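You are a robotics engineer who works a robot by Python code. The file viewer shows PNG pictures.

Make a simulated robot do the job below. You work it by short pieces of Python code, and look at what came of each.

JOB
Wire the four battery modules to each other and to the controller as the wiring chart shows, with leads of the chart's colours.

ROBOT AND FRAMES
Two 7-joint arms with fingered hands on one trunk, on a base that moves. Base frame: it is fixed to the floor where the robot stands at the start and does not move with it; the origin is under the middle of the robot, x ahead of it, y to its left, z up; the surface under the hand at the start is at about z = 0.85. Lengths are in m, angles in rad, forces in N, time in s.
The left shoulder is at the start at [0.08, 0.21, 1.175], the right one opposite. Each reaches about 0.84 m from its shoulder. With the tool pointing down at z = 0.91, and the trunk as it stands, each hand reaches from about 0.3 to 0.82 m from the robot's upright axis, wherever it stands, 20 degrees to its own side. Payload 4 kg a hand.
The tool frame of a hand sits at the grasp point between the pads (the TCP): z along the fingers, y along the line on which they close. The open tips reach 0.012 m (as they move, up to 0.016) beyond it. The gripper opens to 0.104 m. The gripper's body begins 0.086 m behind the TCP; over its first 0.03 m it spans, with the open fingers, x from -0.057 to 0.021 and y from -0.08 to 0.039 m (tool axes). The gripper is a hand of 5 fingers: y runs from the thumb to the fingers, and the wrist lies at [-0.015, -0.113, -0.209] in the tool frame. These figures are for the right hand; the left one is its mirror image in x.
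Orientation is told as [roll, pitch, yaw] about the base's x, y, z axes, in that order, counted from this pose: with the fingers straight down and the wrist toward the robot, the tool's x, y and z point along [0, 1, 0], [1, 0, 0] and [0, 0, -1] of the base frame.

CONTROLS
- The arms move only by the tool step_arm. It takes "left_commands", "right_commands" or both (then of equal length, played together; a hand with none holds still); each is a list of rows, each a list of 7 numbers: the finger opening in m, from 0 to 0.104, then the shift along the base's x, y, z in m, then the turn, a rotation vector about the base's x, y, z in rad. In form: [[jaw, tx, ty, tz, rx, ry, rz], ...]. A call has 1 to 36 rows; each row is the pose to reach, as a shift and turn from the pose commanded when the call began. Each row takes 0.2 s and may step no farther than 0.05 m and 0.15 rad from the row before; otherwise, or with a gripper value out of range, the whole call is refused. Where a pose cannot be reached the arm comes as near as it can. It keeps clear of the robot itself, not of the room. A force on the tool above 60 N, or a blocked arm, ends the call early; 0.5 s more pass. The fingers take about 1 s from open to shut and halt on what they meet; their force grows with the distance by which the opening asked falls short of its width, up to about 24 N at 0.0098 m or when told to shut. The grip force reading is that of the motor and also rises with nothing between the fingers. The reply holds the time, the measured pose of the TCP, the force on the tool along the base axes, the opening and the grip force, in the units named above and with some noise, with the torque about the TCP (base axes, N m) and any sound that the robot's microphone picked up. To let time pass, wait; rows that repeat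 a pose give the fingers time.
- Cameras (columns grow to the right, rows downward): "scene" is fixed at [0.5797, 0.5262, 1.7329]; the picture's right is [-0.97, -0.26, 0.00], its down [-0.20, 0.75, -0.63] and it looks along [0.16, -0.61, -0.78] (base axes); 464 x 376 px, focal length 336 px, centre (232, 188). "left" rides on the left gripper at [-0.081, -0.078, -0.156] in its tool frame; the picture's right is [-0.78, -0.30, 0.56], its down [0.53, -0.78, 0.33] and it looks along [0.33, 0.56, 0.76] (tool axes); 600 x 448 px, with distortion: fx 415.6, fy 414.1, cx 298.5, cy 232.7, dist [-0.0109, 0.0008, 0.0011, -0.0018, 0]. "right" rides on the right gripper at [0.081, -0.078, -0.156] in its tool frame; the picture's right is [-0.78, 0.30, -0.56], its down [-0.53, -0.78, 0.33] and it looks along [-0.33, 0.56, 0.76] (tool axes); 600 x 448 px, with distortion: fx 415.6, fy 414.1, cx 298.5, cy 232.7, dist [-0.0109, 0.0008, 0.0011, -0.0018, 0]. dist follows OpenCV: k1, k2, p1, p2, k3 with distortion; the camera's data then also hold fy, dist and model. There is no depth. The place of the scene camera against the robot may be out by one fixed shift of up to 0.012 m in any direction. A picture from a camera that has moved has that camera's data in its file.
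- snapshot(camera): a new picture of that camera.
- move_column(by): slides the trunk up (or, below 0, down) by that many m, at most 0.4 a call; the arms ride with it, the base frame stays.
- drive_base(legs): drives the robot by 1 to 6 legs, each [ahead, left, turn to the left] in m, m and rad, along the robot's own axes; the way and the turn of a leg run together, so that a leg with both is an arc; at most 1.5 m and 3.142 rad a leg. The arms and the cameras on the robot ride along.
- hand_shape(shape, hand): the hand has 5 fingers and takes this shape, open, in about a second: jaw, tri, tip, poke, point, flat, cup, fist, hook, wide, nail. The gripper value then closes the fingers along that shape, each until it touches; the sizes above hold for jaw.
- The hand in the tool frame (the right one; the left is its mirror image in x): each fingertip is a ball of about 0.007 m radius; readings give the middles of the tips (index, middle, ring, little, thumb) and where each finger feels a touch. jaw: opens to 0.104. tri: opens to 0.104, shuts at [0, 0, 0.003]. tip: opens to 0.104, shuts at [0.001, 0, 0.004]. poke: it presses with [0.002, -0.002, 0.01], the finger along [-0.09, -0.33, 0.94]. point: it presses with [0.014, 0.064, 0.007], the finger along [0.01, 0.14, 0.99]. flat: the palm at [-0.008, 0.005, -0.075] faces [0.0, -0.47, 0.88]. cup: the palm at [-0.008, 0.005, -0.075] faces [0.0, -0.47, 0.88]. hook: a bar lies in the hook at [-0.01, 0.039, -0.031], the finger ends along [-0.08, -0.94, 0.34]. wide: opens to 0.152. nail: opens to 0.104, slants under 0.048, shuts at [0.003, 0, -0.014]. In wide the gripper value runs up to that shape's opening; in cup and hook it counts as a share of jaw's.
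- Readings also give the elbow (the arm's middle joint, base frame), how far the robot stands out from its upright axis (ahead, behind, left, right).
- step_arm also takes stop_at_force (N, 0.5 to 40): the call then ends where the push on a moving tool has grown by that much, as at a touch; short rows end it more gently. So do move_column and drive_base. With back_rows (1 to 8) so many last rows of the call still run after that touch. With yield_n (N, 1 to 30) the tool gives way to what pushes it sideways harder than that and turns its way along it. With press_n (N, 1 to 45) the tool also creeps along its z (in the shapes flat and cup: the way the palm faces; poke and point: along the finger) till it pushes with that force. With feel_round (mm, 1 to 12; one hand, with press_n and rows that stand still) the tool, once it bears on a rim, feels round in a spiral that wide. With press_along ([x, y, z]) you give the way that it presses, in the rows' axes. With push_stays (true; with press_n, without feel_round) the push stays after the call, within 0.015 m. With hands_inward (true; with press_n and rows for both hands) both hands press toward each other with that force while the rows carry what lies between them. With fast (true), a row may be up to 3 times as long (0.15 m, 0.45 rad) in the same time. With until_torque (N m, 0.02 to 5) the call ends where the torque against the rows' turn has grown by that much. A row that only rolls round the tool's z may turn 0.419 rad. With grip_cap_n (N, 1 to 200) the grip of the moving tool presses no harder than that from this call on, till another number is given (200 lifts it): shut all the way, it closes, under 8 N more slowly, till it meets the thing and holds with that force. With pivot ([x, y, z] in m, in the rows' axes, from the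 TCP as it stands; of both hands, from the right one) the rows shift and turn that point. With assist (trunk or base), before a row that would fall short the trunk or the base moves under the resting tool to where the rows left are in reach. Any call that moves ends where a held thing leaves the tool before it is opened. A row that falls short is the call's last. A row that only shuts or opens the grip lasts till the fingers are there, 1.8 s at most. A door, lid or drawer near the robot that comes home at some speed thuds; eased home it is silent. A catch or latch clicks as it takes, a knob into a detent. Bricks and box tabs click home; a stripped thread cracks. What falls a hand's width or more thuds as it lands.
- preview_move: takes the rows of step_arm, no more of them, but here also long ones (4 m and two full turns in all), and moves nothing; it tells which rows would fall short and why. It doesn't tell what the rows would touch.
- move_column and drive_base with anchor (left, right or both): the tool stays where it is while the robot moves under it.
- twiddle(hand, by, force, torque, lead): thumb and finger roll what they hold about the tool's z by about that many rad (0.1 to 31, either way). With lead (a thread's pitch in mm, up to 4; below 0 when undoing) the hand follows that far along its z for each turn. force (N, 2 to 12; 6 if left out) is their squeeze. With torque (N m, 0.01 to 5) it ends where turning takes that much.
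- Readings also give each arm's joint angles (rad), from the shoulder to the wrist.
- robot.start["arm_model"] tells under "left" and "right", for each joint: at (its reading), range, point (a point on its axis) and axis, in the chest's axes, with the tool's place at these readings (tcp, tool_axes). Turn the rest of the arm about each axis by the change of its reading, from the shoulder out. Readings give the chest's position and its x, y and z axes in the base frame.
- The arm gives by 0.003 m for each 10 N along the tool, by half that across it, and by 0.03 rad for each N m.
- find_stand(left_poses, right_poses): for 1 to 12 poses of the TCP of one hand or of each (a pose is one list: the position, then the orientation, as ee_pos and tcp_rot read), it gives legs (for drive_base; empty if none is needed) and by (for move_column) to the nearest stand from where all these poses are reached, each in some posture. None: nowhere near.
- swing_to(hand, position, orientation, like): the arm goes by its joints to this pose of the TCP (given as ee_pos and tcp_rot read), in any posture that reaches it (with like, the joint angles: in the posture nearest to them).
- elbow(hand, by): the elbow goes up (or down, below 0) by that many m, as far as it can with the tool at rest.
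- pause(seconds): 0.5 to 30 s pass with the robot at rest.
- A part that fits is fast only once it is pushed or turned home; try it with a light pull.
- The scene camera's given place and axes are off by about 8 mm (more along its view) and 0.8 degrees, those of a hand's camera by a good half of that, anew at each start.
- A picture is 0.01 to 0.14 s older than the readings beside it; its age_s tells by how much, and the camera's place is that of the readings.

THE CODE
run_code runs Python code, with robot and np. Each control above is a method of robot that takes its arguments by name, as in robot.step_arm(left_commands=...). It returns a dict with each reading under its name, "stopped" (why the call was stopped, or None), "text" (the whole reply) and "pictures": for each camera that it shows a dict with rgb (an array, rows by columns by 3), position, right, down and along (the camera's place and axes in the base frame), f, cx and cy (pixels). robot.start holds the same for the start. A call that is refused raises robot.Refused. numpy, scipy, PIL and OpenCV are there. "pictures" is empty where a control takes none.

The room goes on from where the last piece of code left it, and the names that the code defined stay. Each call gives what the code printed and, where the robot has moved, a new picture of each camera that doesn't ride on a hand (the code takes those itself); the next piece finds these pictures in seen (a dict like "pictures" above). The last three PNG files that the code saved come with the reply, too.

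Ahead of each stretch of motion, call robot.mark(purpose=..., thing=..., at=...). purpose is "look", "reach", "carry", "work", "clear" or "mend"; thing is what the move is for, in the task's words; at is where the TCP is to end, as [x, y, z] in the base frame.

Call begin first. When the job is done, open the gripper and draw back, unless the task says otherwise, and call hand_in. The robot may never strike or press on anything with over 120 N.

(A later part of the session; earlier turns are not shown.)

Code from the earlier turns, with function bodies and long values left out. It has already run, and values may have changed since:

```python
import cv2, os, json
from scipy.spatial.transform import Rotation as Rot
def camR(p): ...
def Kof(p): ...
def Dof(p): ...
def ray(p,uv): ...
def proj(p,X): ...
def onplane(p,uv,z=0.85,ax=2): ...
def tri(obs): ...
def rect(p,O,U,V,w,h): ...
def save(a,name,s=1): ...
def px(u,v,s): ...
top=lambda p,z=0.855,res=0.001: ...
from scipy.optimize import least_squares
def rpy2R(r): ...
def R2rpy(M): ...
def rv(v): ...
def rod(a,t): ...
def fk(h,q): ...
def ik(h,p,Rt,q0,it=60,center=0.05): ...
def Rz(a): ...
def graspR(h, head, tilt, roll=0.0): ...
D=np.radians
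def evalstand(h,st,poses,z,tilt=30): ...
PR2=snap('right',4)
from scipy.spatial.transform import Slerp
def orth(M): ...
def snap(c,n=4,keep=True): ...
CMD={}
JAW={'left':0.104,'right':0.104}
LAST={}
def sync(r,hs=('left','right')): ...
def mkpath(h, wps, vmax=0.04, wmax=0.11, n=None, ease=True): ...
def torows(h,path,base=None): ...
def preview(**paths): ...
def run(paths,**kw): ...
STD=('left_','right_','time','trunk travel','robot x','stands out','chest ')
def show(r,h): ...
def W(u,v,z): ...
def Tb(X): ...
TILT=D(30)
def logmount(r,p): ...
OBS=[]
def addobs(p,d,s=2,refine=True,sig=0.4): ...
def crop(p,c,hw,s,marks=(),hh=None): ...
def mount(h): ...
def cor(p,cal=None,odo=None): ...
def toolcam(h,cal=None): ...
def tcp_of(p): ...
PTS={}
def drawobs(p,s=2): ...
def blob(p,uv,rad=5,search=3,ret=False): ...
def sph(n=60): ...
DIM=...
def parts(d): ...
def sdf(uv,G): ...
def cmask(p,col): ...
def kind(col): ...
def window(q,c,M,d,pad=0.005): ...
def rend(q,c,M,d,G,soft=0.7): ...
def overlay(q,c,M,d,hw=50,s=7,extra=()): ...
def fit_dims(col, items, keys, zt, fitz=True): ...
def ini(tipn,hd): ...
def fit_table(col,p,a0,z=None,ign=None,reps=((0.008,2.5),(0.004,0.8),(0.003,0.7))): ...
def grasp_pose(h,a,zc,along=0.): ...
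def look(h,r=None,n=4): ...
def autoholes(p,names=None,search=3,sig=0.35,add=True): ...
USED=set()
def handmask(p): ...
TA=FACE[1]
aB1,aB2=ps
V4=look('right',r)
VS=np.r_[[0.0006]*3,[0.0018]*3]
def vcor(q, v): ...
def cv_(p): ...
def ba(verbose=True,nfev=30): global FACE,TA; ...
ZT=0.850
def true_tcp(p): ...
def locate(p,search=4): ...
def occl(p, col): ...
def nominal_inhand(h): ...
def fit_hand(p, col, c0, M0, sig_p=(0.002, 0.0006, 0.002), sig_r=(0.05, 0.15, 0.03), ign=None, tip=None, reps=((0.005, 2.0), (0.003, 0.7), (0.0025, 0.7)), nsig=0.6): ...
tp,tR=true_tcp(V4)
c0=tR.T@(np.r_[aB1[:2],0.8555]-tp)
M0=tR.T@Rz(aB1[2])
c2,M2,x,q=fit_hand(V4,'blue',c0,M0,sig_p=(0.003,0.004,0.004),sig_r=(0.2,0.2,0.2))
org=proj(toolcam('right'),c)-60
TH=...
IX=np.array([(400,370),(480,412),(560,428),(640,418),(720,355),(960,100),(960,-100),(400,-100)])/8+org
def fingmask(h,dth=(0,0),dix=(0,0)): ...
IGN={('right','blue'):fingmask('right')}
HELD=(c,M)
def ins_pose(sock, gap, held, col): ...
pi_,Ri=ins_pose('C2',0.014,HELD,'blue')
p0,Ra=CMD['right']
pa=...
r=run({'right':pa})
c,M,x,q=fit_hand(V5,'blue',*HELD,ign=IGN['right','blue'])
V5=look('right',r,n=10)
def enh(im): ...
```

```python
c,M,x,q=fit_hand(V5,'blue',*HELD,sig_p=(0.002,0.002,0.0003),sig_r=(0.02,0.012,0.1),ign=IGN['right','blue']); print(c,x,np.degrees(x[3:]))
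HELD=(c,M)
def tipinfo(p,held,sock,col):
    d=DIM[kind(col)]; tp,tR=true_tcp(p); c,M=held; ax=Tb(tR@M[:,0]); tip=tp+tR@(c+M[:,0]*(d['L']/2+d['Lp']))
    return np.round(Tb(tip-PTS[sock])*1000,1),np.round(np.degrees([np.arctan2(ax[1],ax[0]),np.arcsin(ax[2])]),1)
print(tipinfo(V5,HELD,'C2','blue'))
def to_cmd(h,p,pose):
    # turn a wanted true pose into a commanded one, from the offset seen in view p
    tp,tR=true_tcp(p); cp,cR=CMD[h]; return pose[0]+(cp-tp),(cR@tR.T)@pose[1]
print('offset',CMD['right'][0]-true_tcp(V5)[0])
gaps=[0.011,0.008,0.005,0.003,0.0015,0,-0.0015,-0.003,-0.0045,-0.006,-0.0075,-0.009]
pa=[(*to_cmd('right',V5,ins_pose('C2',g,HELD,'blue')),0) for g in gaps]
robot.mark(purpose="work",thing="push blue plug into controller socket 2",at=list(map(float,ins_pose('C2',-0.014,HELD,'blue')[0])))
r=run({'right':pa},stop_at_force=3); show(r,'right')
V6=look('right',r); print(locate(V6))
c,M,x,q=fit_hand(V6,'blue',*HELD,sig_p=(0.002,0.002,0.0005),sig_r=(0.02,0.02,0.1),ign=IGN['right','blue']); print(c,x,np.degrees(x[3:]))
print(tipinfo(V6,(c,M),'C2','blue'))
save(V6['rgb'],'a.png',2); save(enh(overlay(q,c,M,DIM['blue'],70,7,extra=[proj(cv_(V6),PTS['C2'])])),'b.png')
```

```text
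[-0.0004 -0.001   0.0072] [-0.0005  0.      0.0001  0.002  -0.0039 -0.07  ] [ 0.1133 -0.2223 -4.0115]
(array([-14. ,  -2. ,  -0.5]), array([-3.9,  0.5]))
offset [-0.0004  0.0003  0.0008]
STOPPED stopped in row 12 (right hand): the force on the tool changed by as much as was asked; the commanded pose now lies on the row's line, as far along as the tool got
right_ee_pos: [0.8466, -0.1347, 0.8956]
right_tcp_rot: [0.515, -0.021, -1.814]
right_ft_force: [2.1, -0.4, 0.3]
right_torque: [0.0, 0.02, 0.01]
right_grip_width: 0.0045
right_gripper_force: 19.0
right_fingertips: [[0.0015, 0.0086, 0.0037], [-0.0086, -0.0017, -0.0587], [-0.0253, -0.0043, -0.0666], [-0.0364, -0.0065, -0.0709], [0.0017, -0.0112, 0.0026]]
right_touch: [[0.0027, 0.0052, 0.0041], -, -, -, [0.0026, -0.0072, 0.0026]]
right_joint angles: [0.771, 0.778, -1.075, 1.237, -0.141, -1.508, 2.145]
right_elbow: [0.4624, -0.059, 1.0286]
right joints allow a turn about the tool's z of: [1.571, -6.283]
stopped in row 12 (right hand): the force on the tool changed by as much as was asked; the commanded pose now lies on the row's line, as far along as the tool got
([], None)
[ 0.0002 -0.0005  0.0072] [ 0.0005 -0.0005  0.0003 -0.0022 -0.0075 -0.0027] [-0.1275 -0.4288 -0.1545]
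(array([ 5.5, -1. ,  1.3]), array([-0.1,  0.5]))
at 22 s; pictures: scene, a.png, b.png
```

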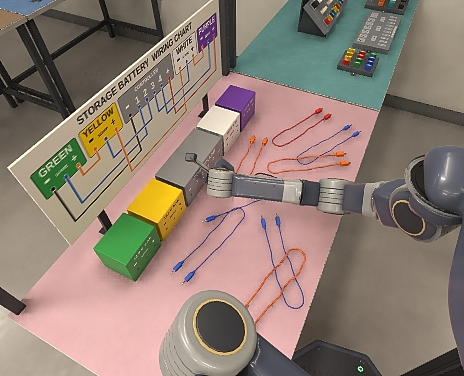

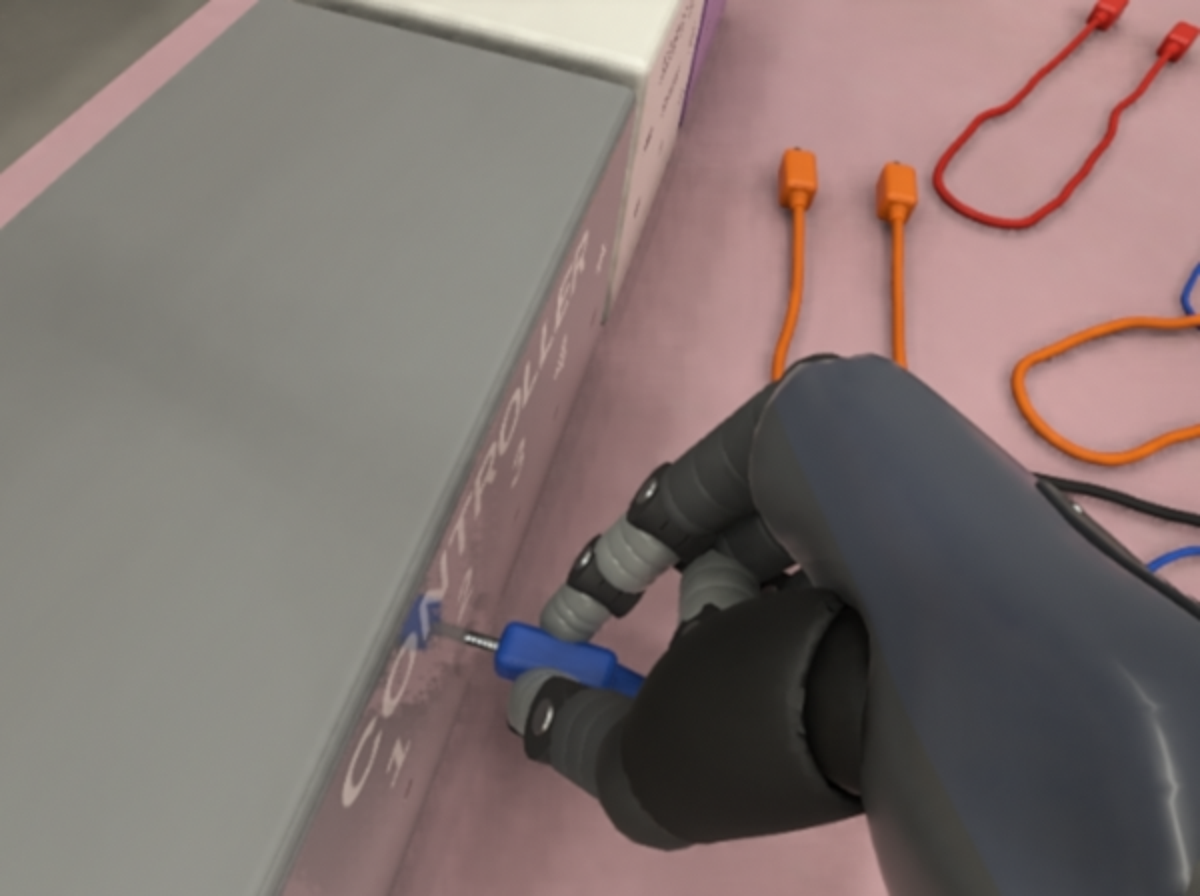

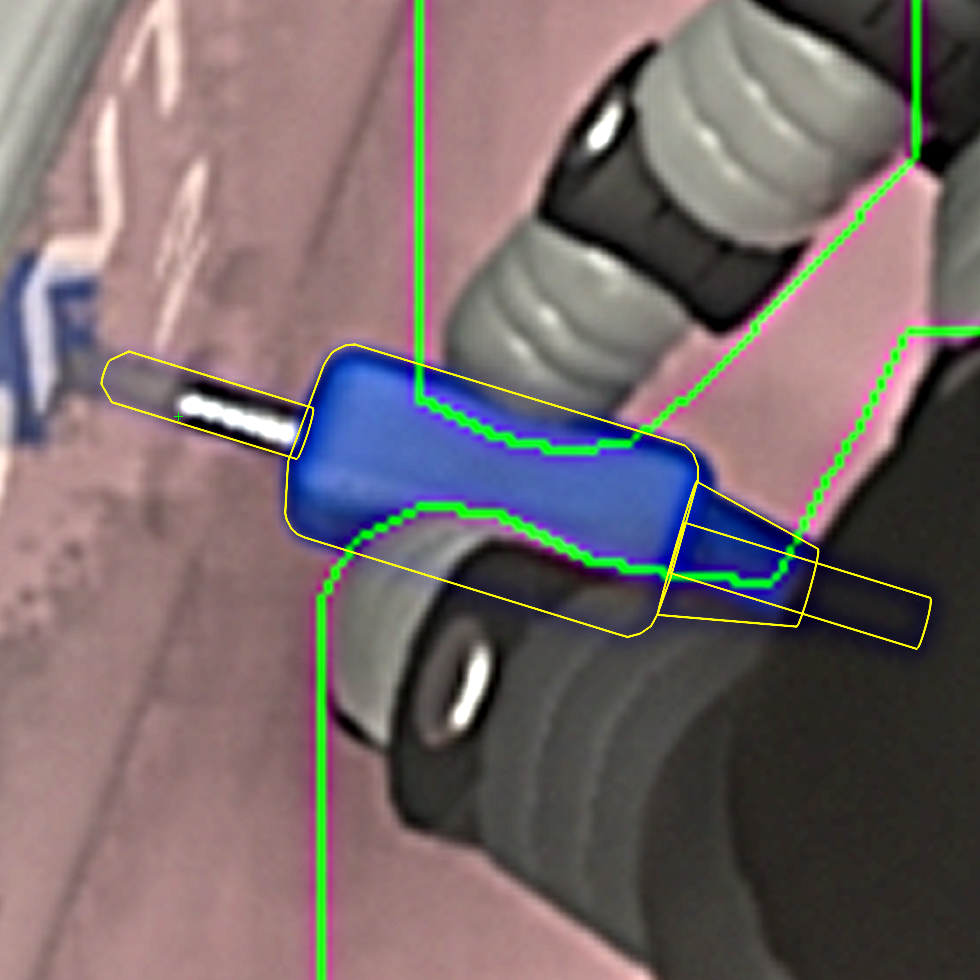

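```python
p0,Ra=CMD['right']; nn=W(1,0,0)
pa=[(p0+nn*s,Ra,0) for s in (0.002,0.004,0.006,0.008,0.0095,0.011,0.012,0.013,0.014)]
r=run({'right':pa},stop_at_force=16); show(r,'right')
V7=look('right',r)
c,M,x,q=fit_hand(V7,'blue',*HELD,sig_p=(0.002,0.002,0.0005),sig_r=(0.02,0.02,0.1),ign=IGN['right','blue']); print(c,x,np.degrees(x[3:]))
print(tipinfo(V7,(c,M),'C2','blue'))
save(enh(crop(V7,(260,328),70,8,marks=[proj(cv_(V7),PTS['C2'])])),'b.png')
```

```text
right_ee_pos: [0.8526, -0.1377, 0.8958]
right_tcp_rot: [0.51, -0.021, -1.816]
right_ft_force: [-12.7, 4.0, 2.5]
right_torque: [0.04, -0.03, 0.0]
right_grip_width: 0.0036
right_gripper_force: 23.8
right_fingertips: [[0.0008, 0.0091, 0.004], [-0.0079, -0.002, -0.059], [-0.0248, -0.0037, -0.0647], [-0.037, -0.0047, -0.0719], [-0.0005, -0.0119, 0.0032]]
right_touch: [[0.0004, 0.0049, 0.0042], -, -, -, [-0.0015, -0.0067, 0.0026]]
right_joint angles: [0.733, 0.806, -1.054, 1.176, -0.126, -1.494, 2.145]
right_elbow: [0.4787, -0.0534, 1.0353]
right joints allow a turn about the tool's z of: [1.571, -6.283]
[-0.0025 -0.0004  0.0057] [-0.0026 -0.0005  0.0003 -0.0007  0.0007  0.0347] [-0.0392  0.0411  1.9899]
(array([ 9.6, -0.7,  1. ]), array([ 1.7, -0.4]))
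at 24 s; pictures: scene, b.png
```

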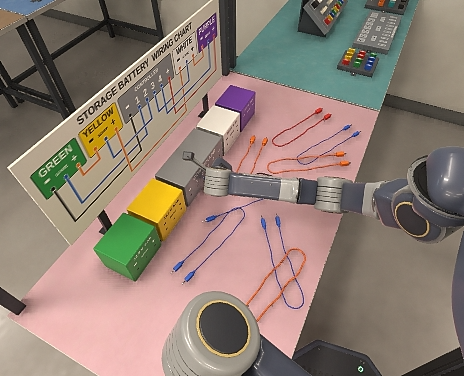

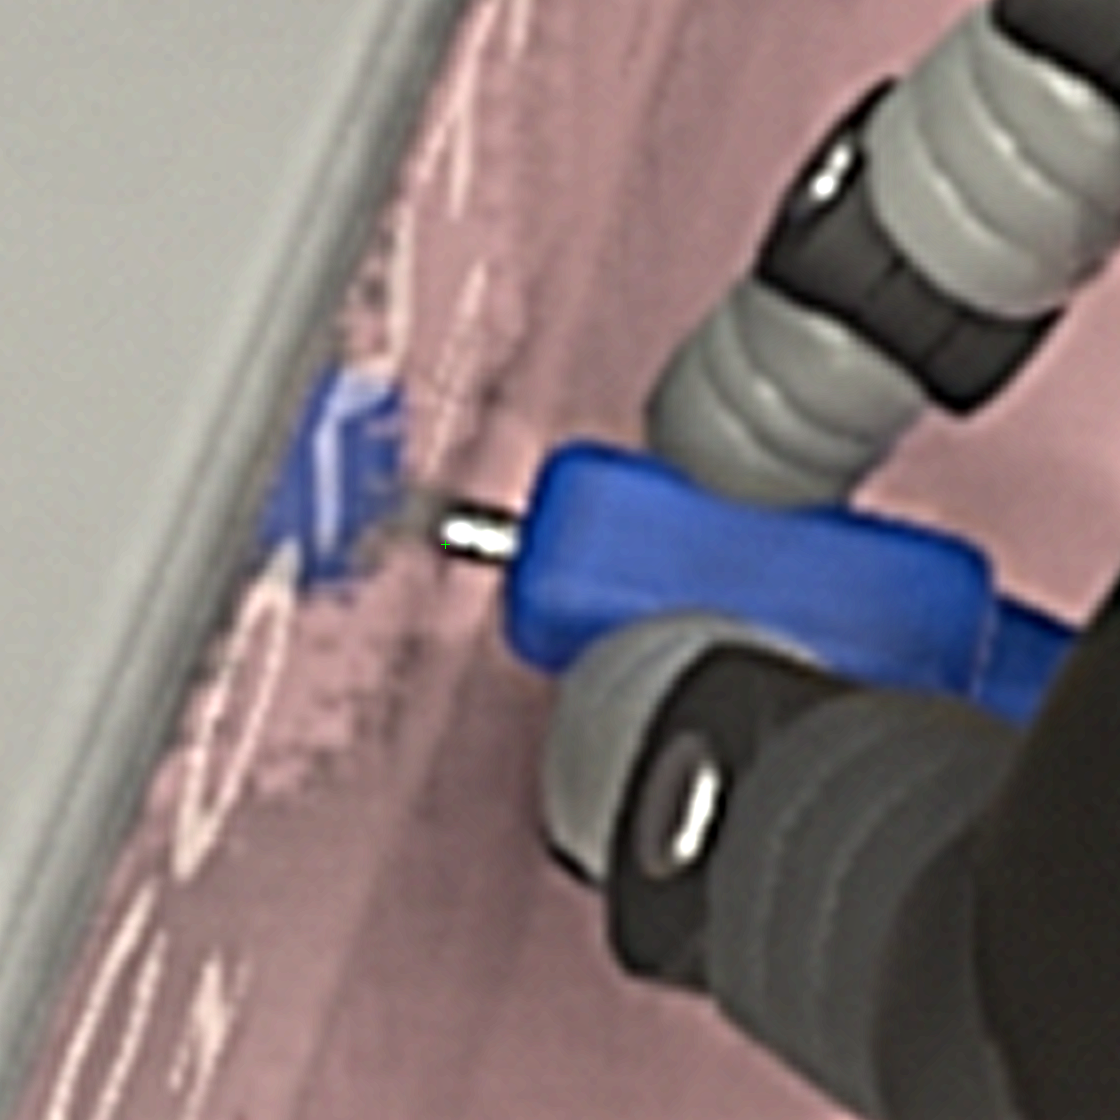

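```python
p0,Ra=CMD['right']
pa=[(p0+nn*s,Ra,0) for s in (0.0015,0.003,0.0045,0.006,0.007)]
r=run({'right':pa},stop_at_force=14); show(r,'right')
V7=look('right',r)
c,M,x,q=fit_hand(V7,'blue',*HELD,sig_p=(0.004,0.002,0.0005),sig_r=(0.02,0.02,0.1),ign=IGN['right','blue']); print(c,x,np.degrees(x[3:]))
print(tipinfo(V7,(c,M),'C2','blue'))
save(enh(crop(V7,(260,328),70,8,marks=[proj(cv_(V7),PTS['C2'])])),'b.png')
```

```text
right_ee_pos: [0.8594, -0.1397, 0.8968]
right_tcp_rot: [0.507, -0.021, -1.821]
right_ft_force: [-15.3, 4.8, 4.5]
right_torque: [0.04, 0.06, -0.1]
right_grip_width: 0.0037
right_gripper_force: 23.8
right_fingertips: [[0.0008, 0.0091, 0.004], [-0.0079, -0.002, -0.059], [-0.0248, -0.0037, -0.0647], [-0.037, -0.0047, -0.0719], [-0.0035, -0.0119, 0.001]]
right_touch: [[0.0004, 0.0048, 0.004], -, -, -, [-0.0031, -0.0065, 0.0018]]
right_joint angles: [0.705, 0.826, -1.04, 1.136, -0.117, -1.485, 2.15]
right_elbow: [0.4823, -0.0523, 1.0389]
right joints allow a turn about the tool's z of: [1.571, -6.283]
heard: snap
[0.0006 0.0005 0.0081] [ 0.0012 -0.0016 -0.0003 -0.0453  0.0196  0.116 ] [-2.5979  1.1253  6.6469]
(array([19.6,  0.7, -0.9]), array([ 6.1, -1.8]))
at 25 s; pictures: scene, b.png
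```

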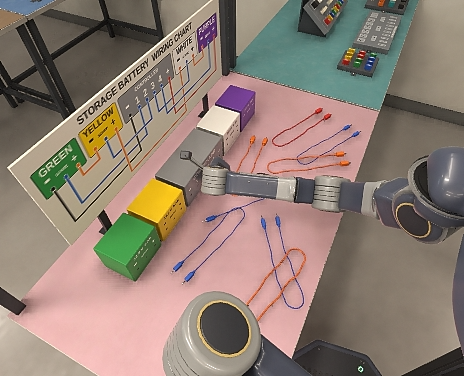

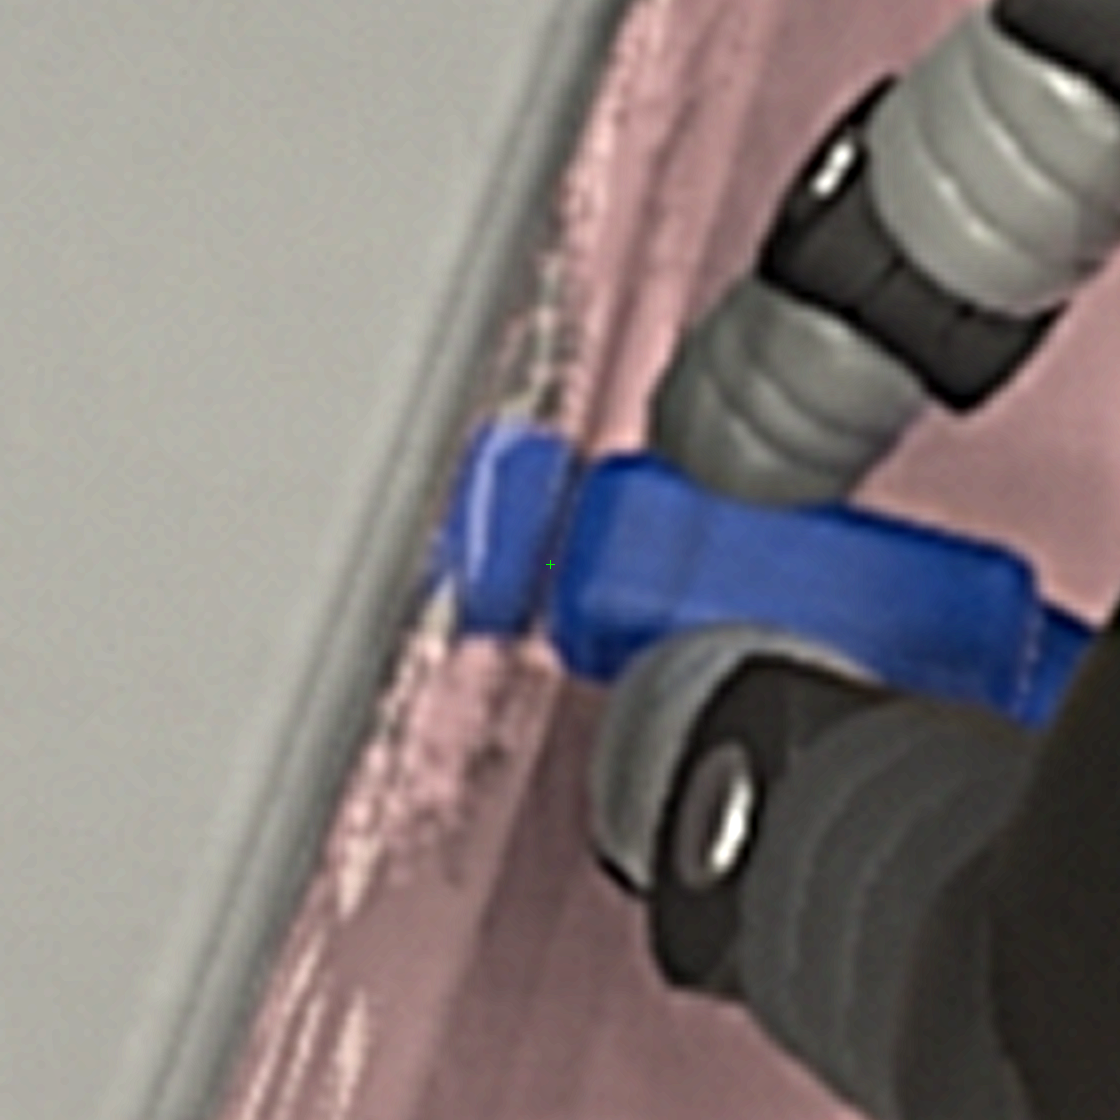

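```python
p0,Ra=CMD['right']
pa=[(p0-nn*s,Ra,0) for s in (0.006,0.011,0.0135,0.0135)]
r=run({'right':pa}); show(r,'right')
V8=look('right',r)
save(enh(crop(V8,(260,328),70,8,marks=[proj(cv_(V8),PTS['C2'])])),'b.png')
USED.add('C2')
```

```text
right_ee_pos: [0.8559, -0.1361, 0.8961]
right_tcp_rot: [0.52, -0.02, -1.811]
right_ft_force: [4.8, -0.8, 0.0]
right_torque: [-0.03, -0.02, -0.01]
right_grip_width: 0.0036
right_gripper_force: 24.5
right_fingertips: [[0.0023, 0.0095, 0.0036], [-0.0097, -0.0018, -0.0591], [-0.0248, -0.0037, -0.0647], [-0.037, -0.0047, -0.0719], [0.0, -0.011, 0.002]]
right_touch: [[0.0025, 0.0047, 0.0044], -, -, -, [-0.0003, -0.0074, 0.0029]]
right_joint angles: [0.74, 0.794, -1.051, 1.194, -0.14, -1.489, 2.145]
right_elbow: [0.4737, -0.0535, 1.0301]
right joints allow a turn about the tool's z of: [1.571, -6.283]
at 27 s; pictures: scene, b.png
```

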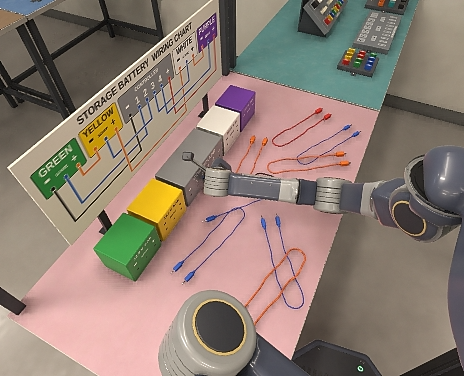

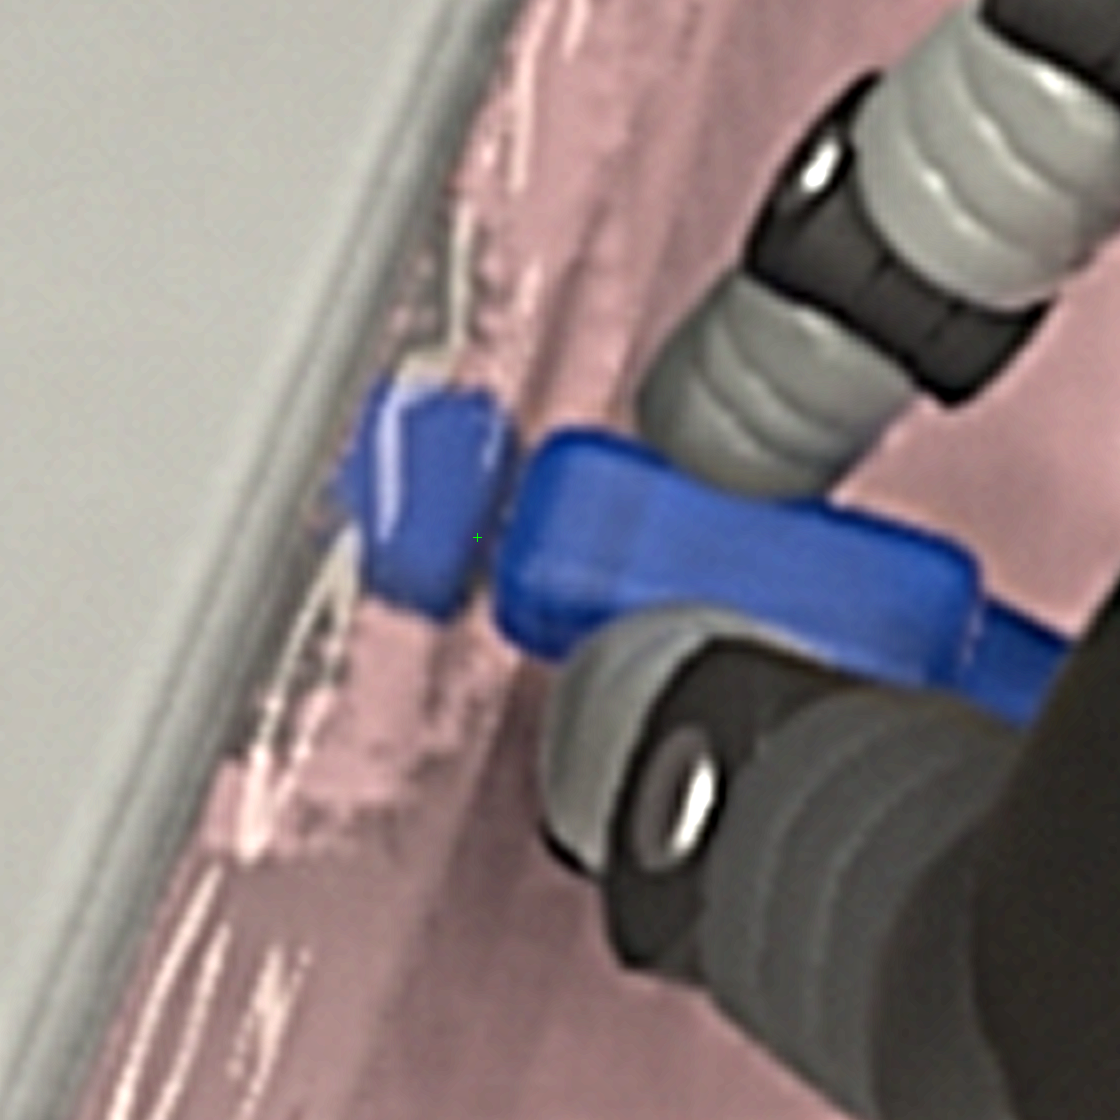

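```python
def slerpR(A,B,f): return Slerp([0,1],Rot.from_matrix([A,B]))(f).as_matrix()
def hd(a): return np.array([np.cos(a),np.sin(a),0])
def fl(x): return [float(v) for v in x]
def release(h,thing,jaw=0.024):
    p0,Ra=CMD[h]
    robot.mark(purpose="clear",thing=thing,at=fl(p0+W(-0.02,0,0.045)))
    r=robot.step_arm(**{h+'_commands':[[jaw,0,0,0,0,0,0]]}); JAW[h]=jaw; sync(r,()); return r
def app_pose(h,a,back=0.04,up=0.045):
    pg,Rg=grasp_pose(h,a,ZT+0.0092); return pg-hd(a[2])*back+np.array([0,0,up]),Rg,pg
def turnpath(h,pA,hA,pB,hB,jaw,lift,n=4):
    # way points that turn the heading from hA to hB the stated way round, on an arch
    out=[]
    for f in np.linspace(0,1,n+1)[1:-1]:
        out.append((pA*(1-f)+pB*f+np.array([0,0,lift*np.sin(np.pi*f)]),graspR(h,hA*(1-f)+hB*f,TILT),jaw))
    return out
def heading(h):
    x=CMD[h][1][:,0]*(1 if h=='right' else -1); a=np.arctan2(x[1],x[0])-TA
    a=(a+np.pi/2)%(2*np.pi)-np.pi/2 if h=='right' else (a+1.5*np.pi)%(2*np.pi)-1.5*np.pi
    return a+TA
def approach(h,col,a,thing,jaw=0.028,lift=0.02,from_socket=True,go=True,back=0.04,up=0.045):
    p0,Ra=CMD[h]; pa_,Rg,pg=app_pose(h,a,back,up); wps=[]; pA=p0
    if from_socket:
        pA=p0+W(-0.022,0,0.035); wps.append((pA,Ra,JAW[h]))
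    wps+=turnpath(h,pA,heading(h),pa_,a[2],jaw,lift)+[(pa_,Rg,jaw)]
    path=mkpath(h,wps,vmax=0.035)
    t=preview(**{h:path}).split('\n')[0]; print(len(path),t)
    if not go or 'every row' not in t: return None
    robot.mark(purpose="reach",thing=thing,at=fl(pg))
    r=run({h:path}); brief(r,h)
    return measure(h,col,a,r)
def measure(h,col,a,r=None,ign=None):
    V=look(h,r); lo=locate(V); print('holes',len(lo[0]),lo[1])
    a2,e=fit_table(col,V,a,ign=ign); print('plug',Tb(np.r_[a2[:2],0])[:2],np.degrees(a2[2]-TA),'moved',np.round((a2-a)*[1000,1000,57.3],1),'err',round(e,3))
    d=DIM[kind(col)]
    im=np.hstack([cv2.resize(V['rgb'],(900,672),interpolation=cv2.INTER_CUBIC),overlay(cv_(V),np.r_[a2[:2],ZT+d['H']/2],Rz(a2[2]),d,56,6)])
    save(im,'a.png'); return V,a2
def brief(r,h):
    print('pos',Tb(r[h+'_ee_pos']),'F',np.round(Tb(r[h+'_ft_force']),1),'w',r[h+'_grip_width'],'gf',r[h+'_gripper_force'],'q',r[h+'_joint angles'],'elbow z',r[h+'_elbow'][2],'t',r['time'])
    for ln in r['text'].split('\n'):
        if (not ln.startswith(STD) and 'joints allow' not in ln) or '_touch' in ln: print('  ',ln)
release('right','blue lead plug in controller socket 2')
V,aP=approach('right','blue',aB2,'other plug of the blue lead')
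```

```text
11 every row is in reach
pos [0.768  0.1146 0.909 ] F [0.1 0.7 0.5] w 0.0284 gf 0.0 q [1.496, 0.541, -1.443, 1.787, 0.283, -1.056, 1.134] elbow z 0.9886 t 32.1
holes 10 [ 0.5 -0.4  0.7  0.1 -0.3 -0.2]
plug [0.796  0.1469] 50.511089232584226 moved [ 0.5 -0.5 -0.4] err 0.069
at 32 s; pictures: scene, a.png
```

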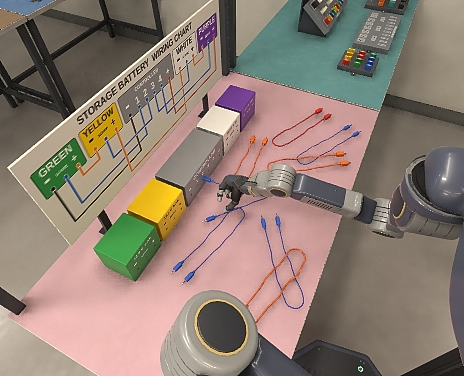

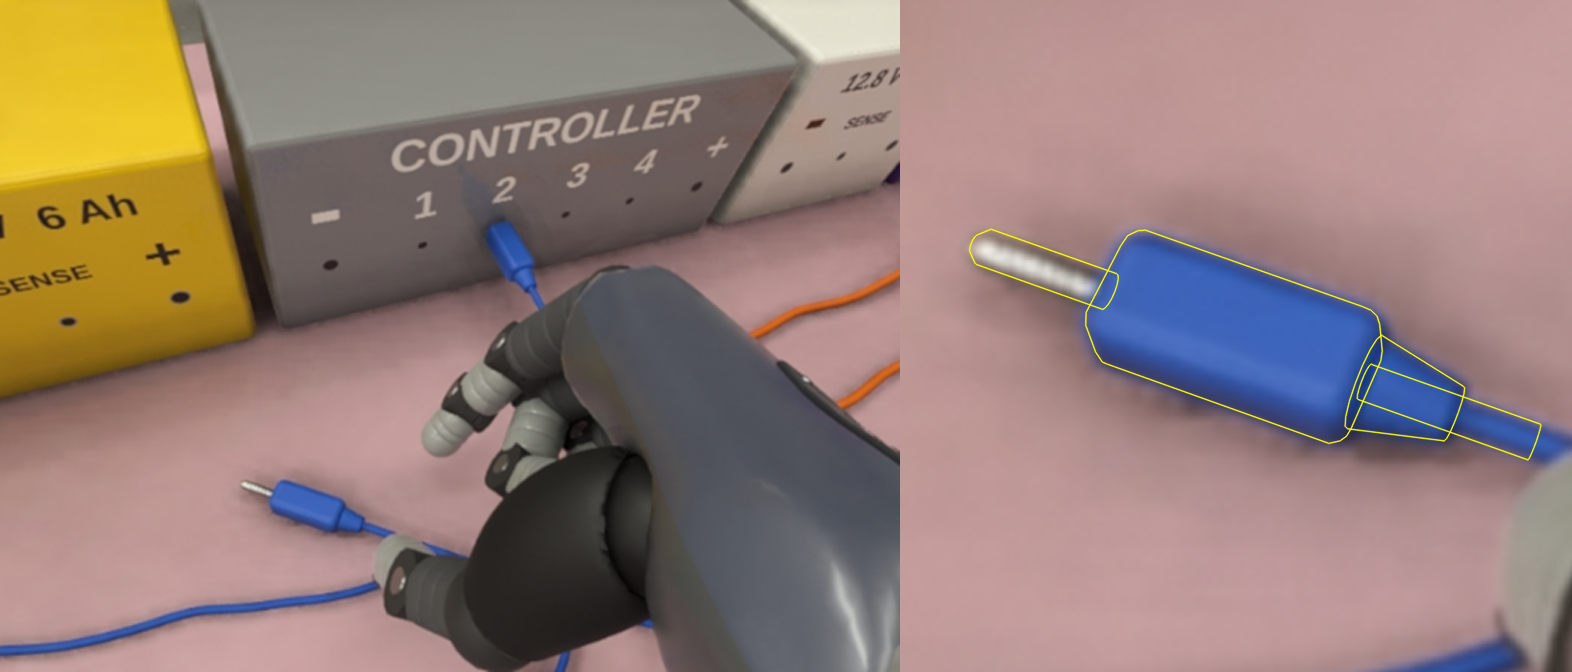

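```python
ZTOUCH=0.8622
def grasp(h,col,V,a,jaw=0.028,dz=0.,along=0.):
    d=DIM[kind(col)]; pg,Rg=grasp_pose(h,a,0.86,along); pg[2]=ZTOUCH+dz
    off=CMD[h][0]-true_tcp(V)[0]; off=np.clip(off,-0.0015,0.0015)*0.6; off[2]=-0.0004
    path=mkpath(h,[(pg+off-hd(a[2])*0.005+np.array([0,0,0.014]),Rg,jaw),(pg+off+np.array([0,0,0.002]),Rg,jaw)],vmax=0.022)+[(pg+off,Rg,jaw),(pg+off,Rg,0)]
    r=run({h:path}); brief(r,h)
    G=look(h,r); lo=locate(G); tp,tR=true_tcp(G); print('holes',len(lo[0]),'tcp err',np.round((tp-pg)*1000,1))
    if not lo[0] and dz==0: tp[2]=0.5*tp[2]+0.5*(ZTOUCH+0.0003)
    c0=tR.T@(np.r_[a[:2],ZT+d['H']/2]-tp); M0=tR.T@Rz(a[2])
    ign=IGN.get((h,kind(col)))
    c,M,x,q=fit_hand(G,col,c0,M0,sig_p=(0.003,0.003,0.0004),sig_r=(0.02,0.01,0.15),ign=ign); print('in hand',c,np.round(x[:3]*1000,1),np.round(np.degrees(x[3:]),1))
    return G,(c,M),overlay(q,c,M,d,60,6)
def refit(p,col,held,sp=(0.002,0.0015,0.0003),sr=(0.02,0.012,0.1)):
    c,M,x,q=fit_hand(p,col,*held,sig_p=sp,sig_r=sr,ign=IGN.get((p['cam'],kind(col)))); print('in hand',c,np.round(x[:3]*1000,1),np.round(np.degrees(x[3:]),1))
    return (c,M),q
def carry(h,col,held,sock,thing,via=None,gap=0.016,lift=0.02,up=0.03,go=True):
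    p0,Ra=CMD[h]; pi_,Ri=ins_pose(sock,gap,held,col); h0=heading(h)
    pA=p0+np.array([0,0,up]); pB=pi_+W(-0.014,0,0.012)
    mid=via if via is not None else (turnpath(h,pA,h0,pB,TA,0,lift) if np.linalg.norm(pB-pA)>0.07 or abs(h0-TA)>1 else [])
    path=mkpath(h,[(pA,Ra,0)]+mid+[(pB,Ri,0),(pi_,Ri,0)],vmax=0.03)
    t=preview(**{h:path}).split('\n')[0]; print(len(path),t)
    if not go or 'every row' not in t: return None
    robot.mark(purpose="carry",thing=thing,at=fl(pi_))
    r=run({h:path}); brief(r,h)
    return at_socket(h,col,held,sock,r)
def at_socket(h,col,held,sock,r=None):
    V=look(h,r,6); print(locate(V)); held,q=refit(V,col,held); print('tip',tipinfo(V,held,sock,col))
    return V,held,overlay(q,*held,DIM[kind(col)],60,6,extra=[proj(cv_(V),PTS[sock])])
def three(V,*ims): save(np.hstack([cv2.resize(V['rgb'],(964,720),interpolation=cv2.INTER_CUBIC)]+[np.vstack([cv2.resize(i,(360,360),interpolation=cv2.INTER_AREA) for i in ims])] if len(ims)==2 else [cv2.resize(V['rgb'],(964,720),interpolation=cv2.INTER_CUBIC),ims[0]]),'a.png')
G,HELD,im1=grasp('right','blue',V,aP)
if 0.002<LAST['right_grip_width']<0.013:
    V,HELD,im2=carry('right','blue',HELD,'YS','blue lead plug to yellow SENSE')
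    save(V['rgb'],'a.png',1.5); save(np.hstack([im1,im2]),'b.png')
else: save(im1,'b.png')
```

```text
pos [0.7949 0.1452 0.8609] F [-1.5 -1.   0.1] w 0.0076 gf 10.9 q [1.328, 0.499, -1.421, 1.621, 0.154, -0.944, 1.244] elbow z 0.9859 t 35.1
   right_touch: [[0.0019, 0.0045, 0.0043], -, -, -, [-0.0005, -0.0084, 0.0025]]
holes 7 tcp err [-0.8 -0.   0.2]
in hand [-0.0009 -0.0009  0.0073] [0.2 1.4 0.2] [-0.3  0.1 11.1]
13 every row is in reach
pos [0.834  0.2118 0.895 ] F [ 0.5 -0.2 -1.5] w 0.0084 gf 11.3 q [0.222, 0.81, -0.915, 1.089, -0.178, -1.848, 2.508] elbow z 1.0363 t 38.1
   right_touch: [[0.0023, 0.0039, 0.0038], -, -, -, [0.0005, -0.0075, 0.0031]]
([('Y-', [0.2, -0.1]), ('YS', [-0.1, -0.1]), ('Y+', [-0.1, 0.1]), ('C-', [-0.1, 0.1])], array([ 1.2, -0.9, -0.9,  0.2,  0. ,  0.7]))
in hand [-0.0001 -0.0012  0.0076] [0.9 0.1 0.1] [-0.1 -0.2 -6.1]
tip (array([-16. ,  -4.2,  -0.2]), array([-6.2, -0.1]))
at 38 s; pictures: scene, a.png, b.png
```

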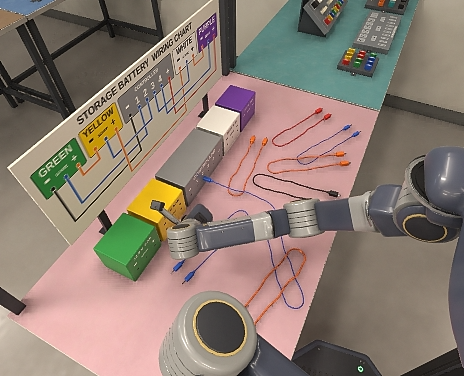

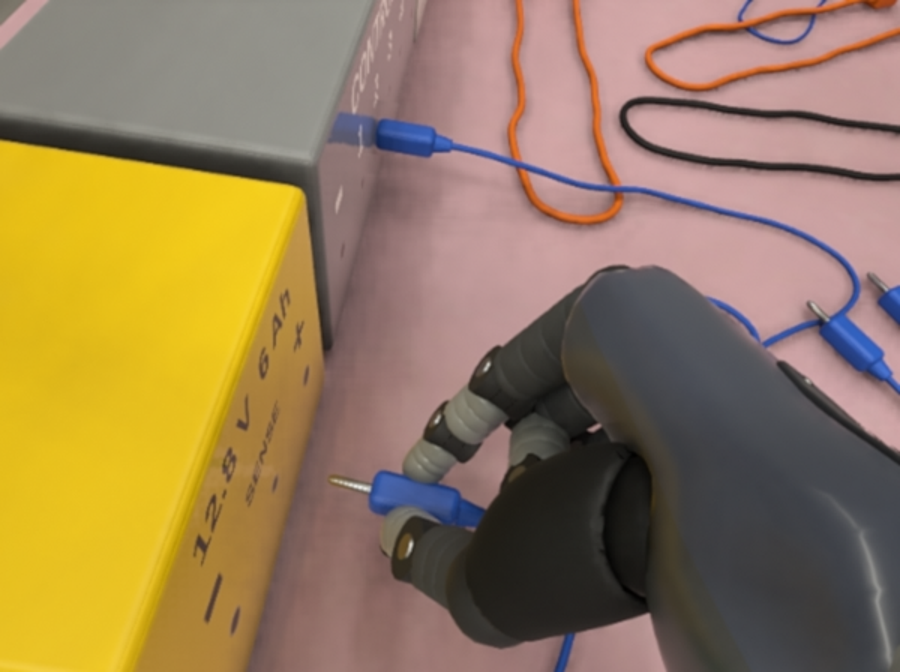

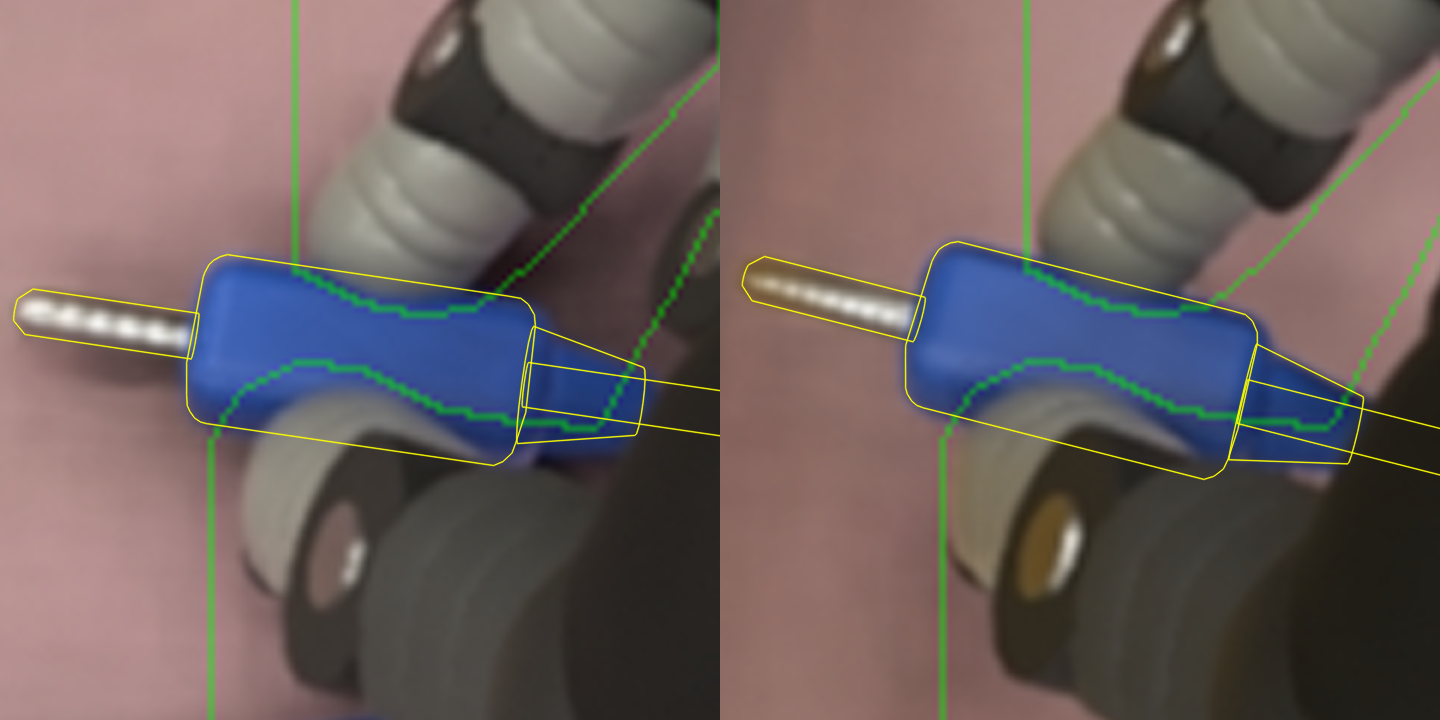

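```python
def enter(h,col,V,held,sock,thing,depth=0.004):
    d=DIM[kind(col)]
    g0=-tipinfo(V,held,sock,col)[0][0]/1000
    gaps=[g for g in (0.011,0.007,0.004,0.002,0.0,-0.002) if g<g0-0.002]+[-depth]
    path=[(*to_cmd(h,V,ins_pose(sock,g,held,col)),0) for g in gaps]
    if Rot.from_matrix(path[0][1]@CMD[h][1].T).magnitude()>0.07:
        path=mkpath(h,[path[0]],wmax=0.07,ease=False)+path[1:]
    robot.mark(purpose="work",thing=thing,at=fl(ins_pose(sock,-d['Lp'],held,col)[0]))
    r=run({h:path}); brief(r,h)
    E=look(h,r); h2,q=refit(E,col,held,sp=(0.002,0.0015,0.0003)); ti=tipinfo(E,h2,sock,col); print('tip',ti)
    F=Tb(r[h+'_ft_force']); slip=(h2[0]-held[0])@held[1][:,0]
    return E,h2,overlay(q,*h2,d,60,6,extra=[proj(cv_(E),PTS[sock])]),F,ti,slip
def push(h,total,fmax=24,step=0.003):
    p0,Ra=CMD[h]; nn=W(1,0,0); n=int(np.ceil(total/step))
    r=run({h:[(p0+nn*total*(i+1)/n,Ra,0) for i in range(n)]},stop_at_force=fmax); brief(r,h); return r
def ease(h,back):
    p0,Ra=CMD[h]; nn=W(1,0,0)
    r=run({h:[(p0-nn*back*f,Ra,0) for f in (0.5,0.85,1)]}); brief(r,h); return r
def flushview(h,sock,r=None):
    E=look(h,r); cx=260 if h=='right' else 337
    return enh(crop(E,(cx,328),60,6,marks=[proj(cv_(E),PTS[sock])]))
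E,H2,im1,F,ti,slip=enter('right','blue',V,HELD,'YS','push blue plug into yellow SENSE')
ims=[im1]
if F[0]>-2.5 and ti[0][0]>2:
    r=push('right',0.0215)
    if 'snap' in r['text']: r=ease('right',0.012); USED.add('YS')
    ims.append(flushview('right','YS',r))
save(np.hstack(ims),'b.png')
```

```text
pos [0.8547 0.212  0.8964] F [-1.9  0.7 -0.5] w 0.0078 gf 15.7 q [0.255, 0.815, -0.929, 1.089, -0.178, -1.742, 2.419] elbow z 1.0375 t 40.2
   right_touch: [[0.0002, 0.0043, 0.0039], -, -, -, [0.0009, -0.0083, 0.0034]]
in hand [-0.0008 -0.0011  0.0071] [-0.9 -0.   0.1] [ 0.2 -0.2 -2.4]
tip (array([ 2.9, -0.6,  0. ]), array([-2.1,  0.3]))
pos [0.8691 0.2117 0.8955] F [-16.5   0.9   1.5] w 0.0075 gf 24.3 q [0.209, 0.866, -0.899, 0.979, -0.155, -1.703, 2.414] elbow z 1.0462 t 42.3
   right_touch: [[0.0012, 0.0053, 0.0039], -, -, -, [-0.0023, -0.0075, 0.0027]]
   heard: snap
pos [0.865  0.212  0.8951] F [ 2.3 -0.2 -1.1] w 0.0089 gf 12.0 q [0.23, 0.838, -0.908, 1.037, -0.175, -1.717, 2.414] elbow z 1.0387 t 43.5
   right_touch: [[0.0018, 0.0038, 0.0031], -, -, -, [0.0022, -0.0082, 0.0033]]
at 44 s; pictures: scene, b.png
```

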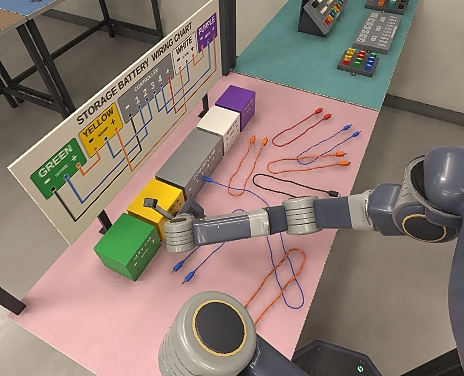

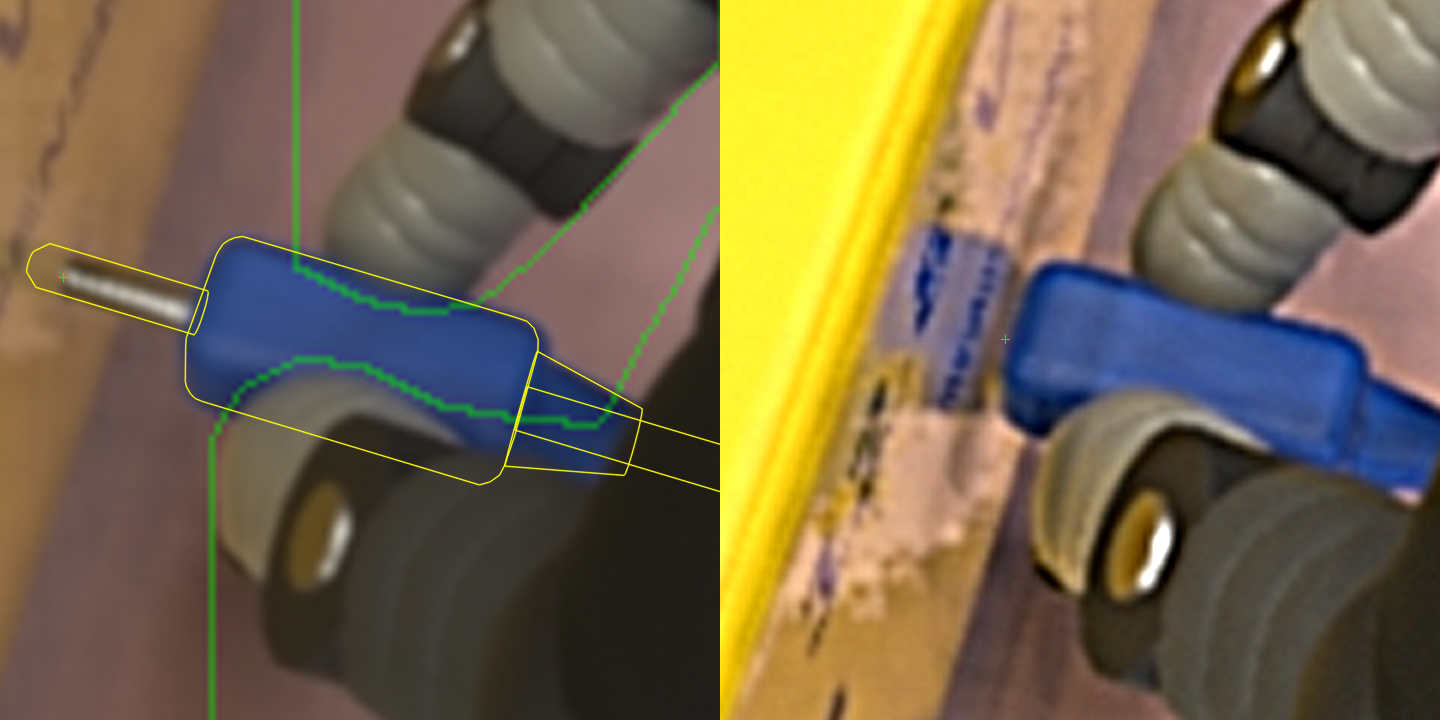

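```python
ha=TA+D(77)
aA1,e=fit_table('blue',PR2,ini('a1',ha)); print(aA1,e)
aA2,e=fit_table('blue',PR2,ini('a2',ha)); print(aA2,e)
release('right','blue lead plug in yellow SENSE')
V,aP=approach('right','blue',aA1,'plug of the second blue lead')
```

```text
[0.8503 0.1622 1.1301] 0.07169934300553209
[0.809  0.1822 1.1318] 0.07495150504182913
16 every row is in reach
pos [0.7907 0.2869 0.907 ] F [-0.2 -0.5 -0.5] w 0.0262 gf 0.1 q [1.002, 0.668, -1.375, 1.653, 0.428, -0.981, 1.091] elbow z 1.0102 t 48.6
holes 4 [-3.  -1.8  0.8 -0.7  0.   0. ]
plug [0.8013 0.3279] 76.14469236935042 moved [ 0.2 -0.  -0.1] err 0.082
at 49 s; pictures: scene, a.png
```

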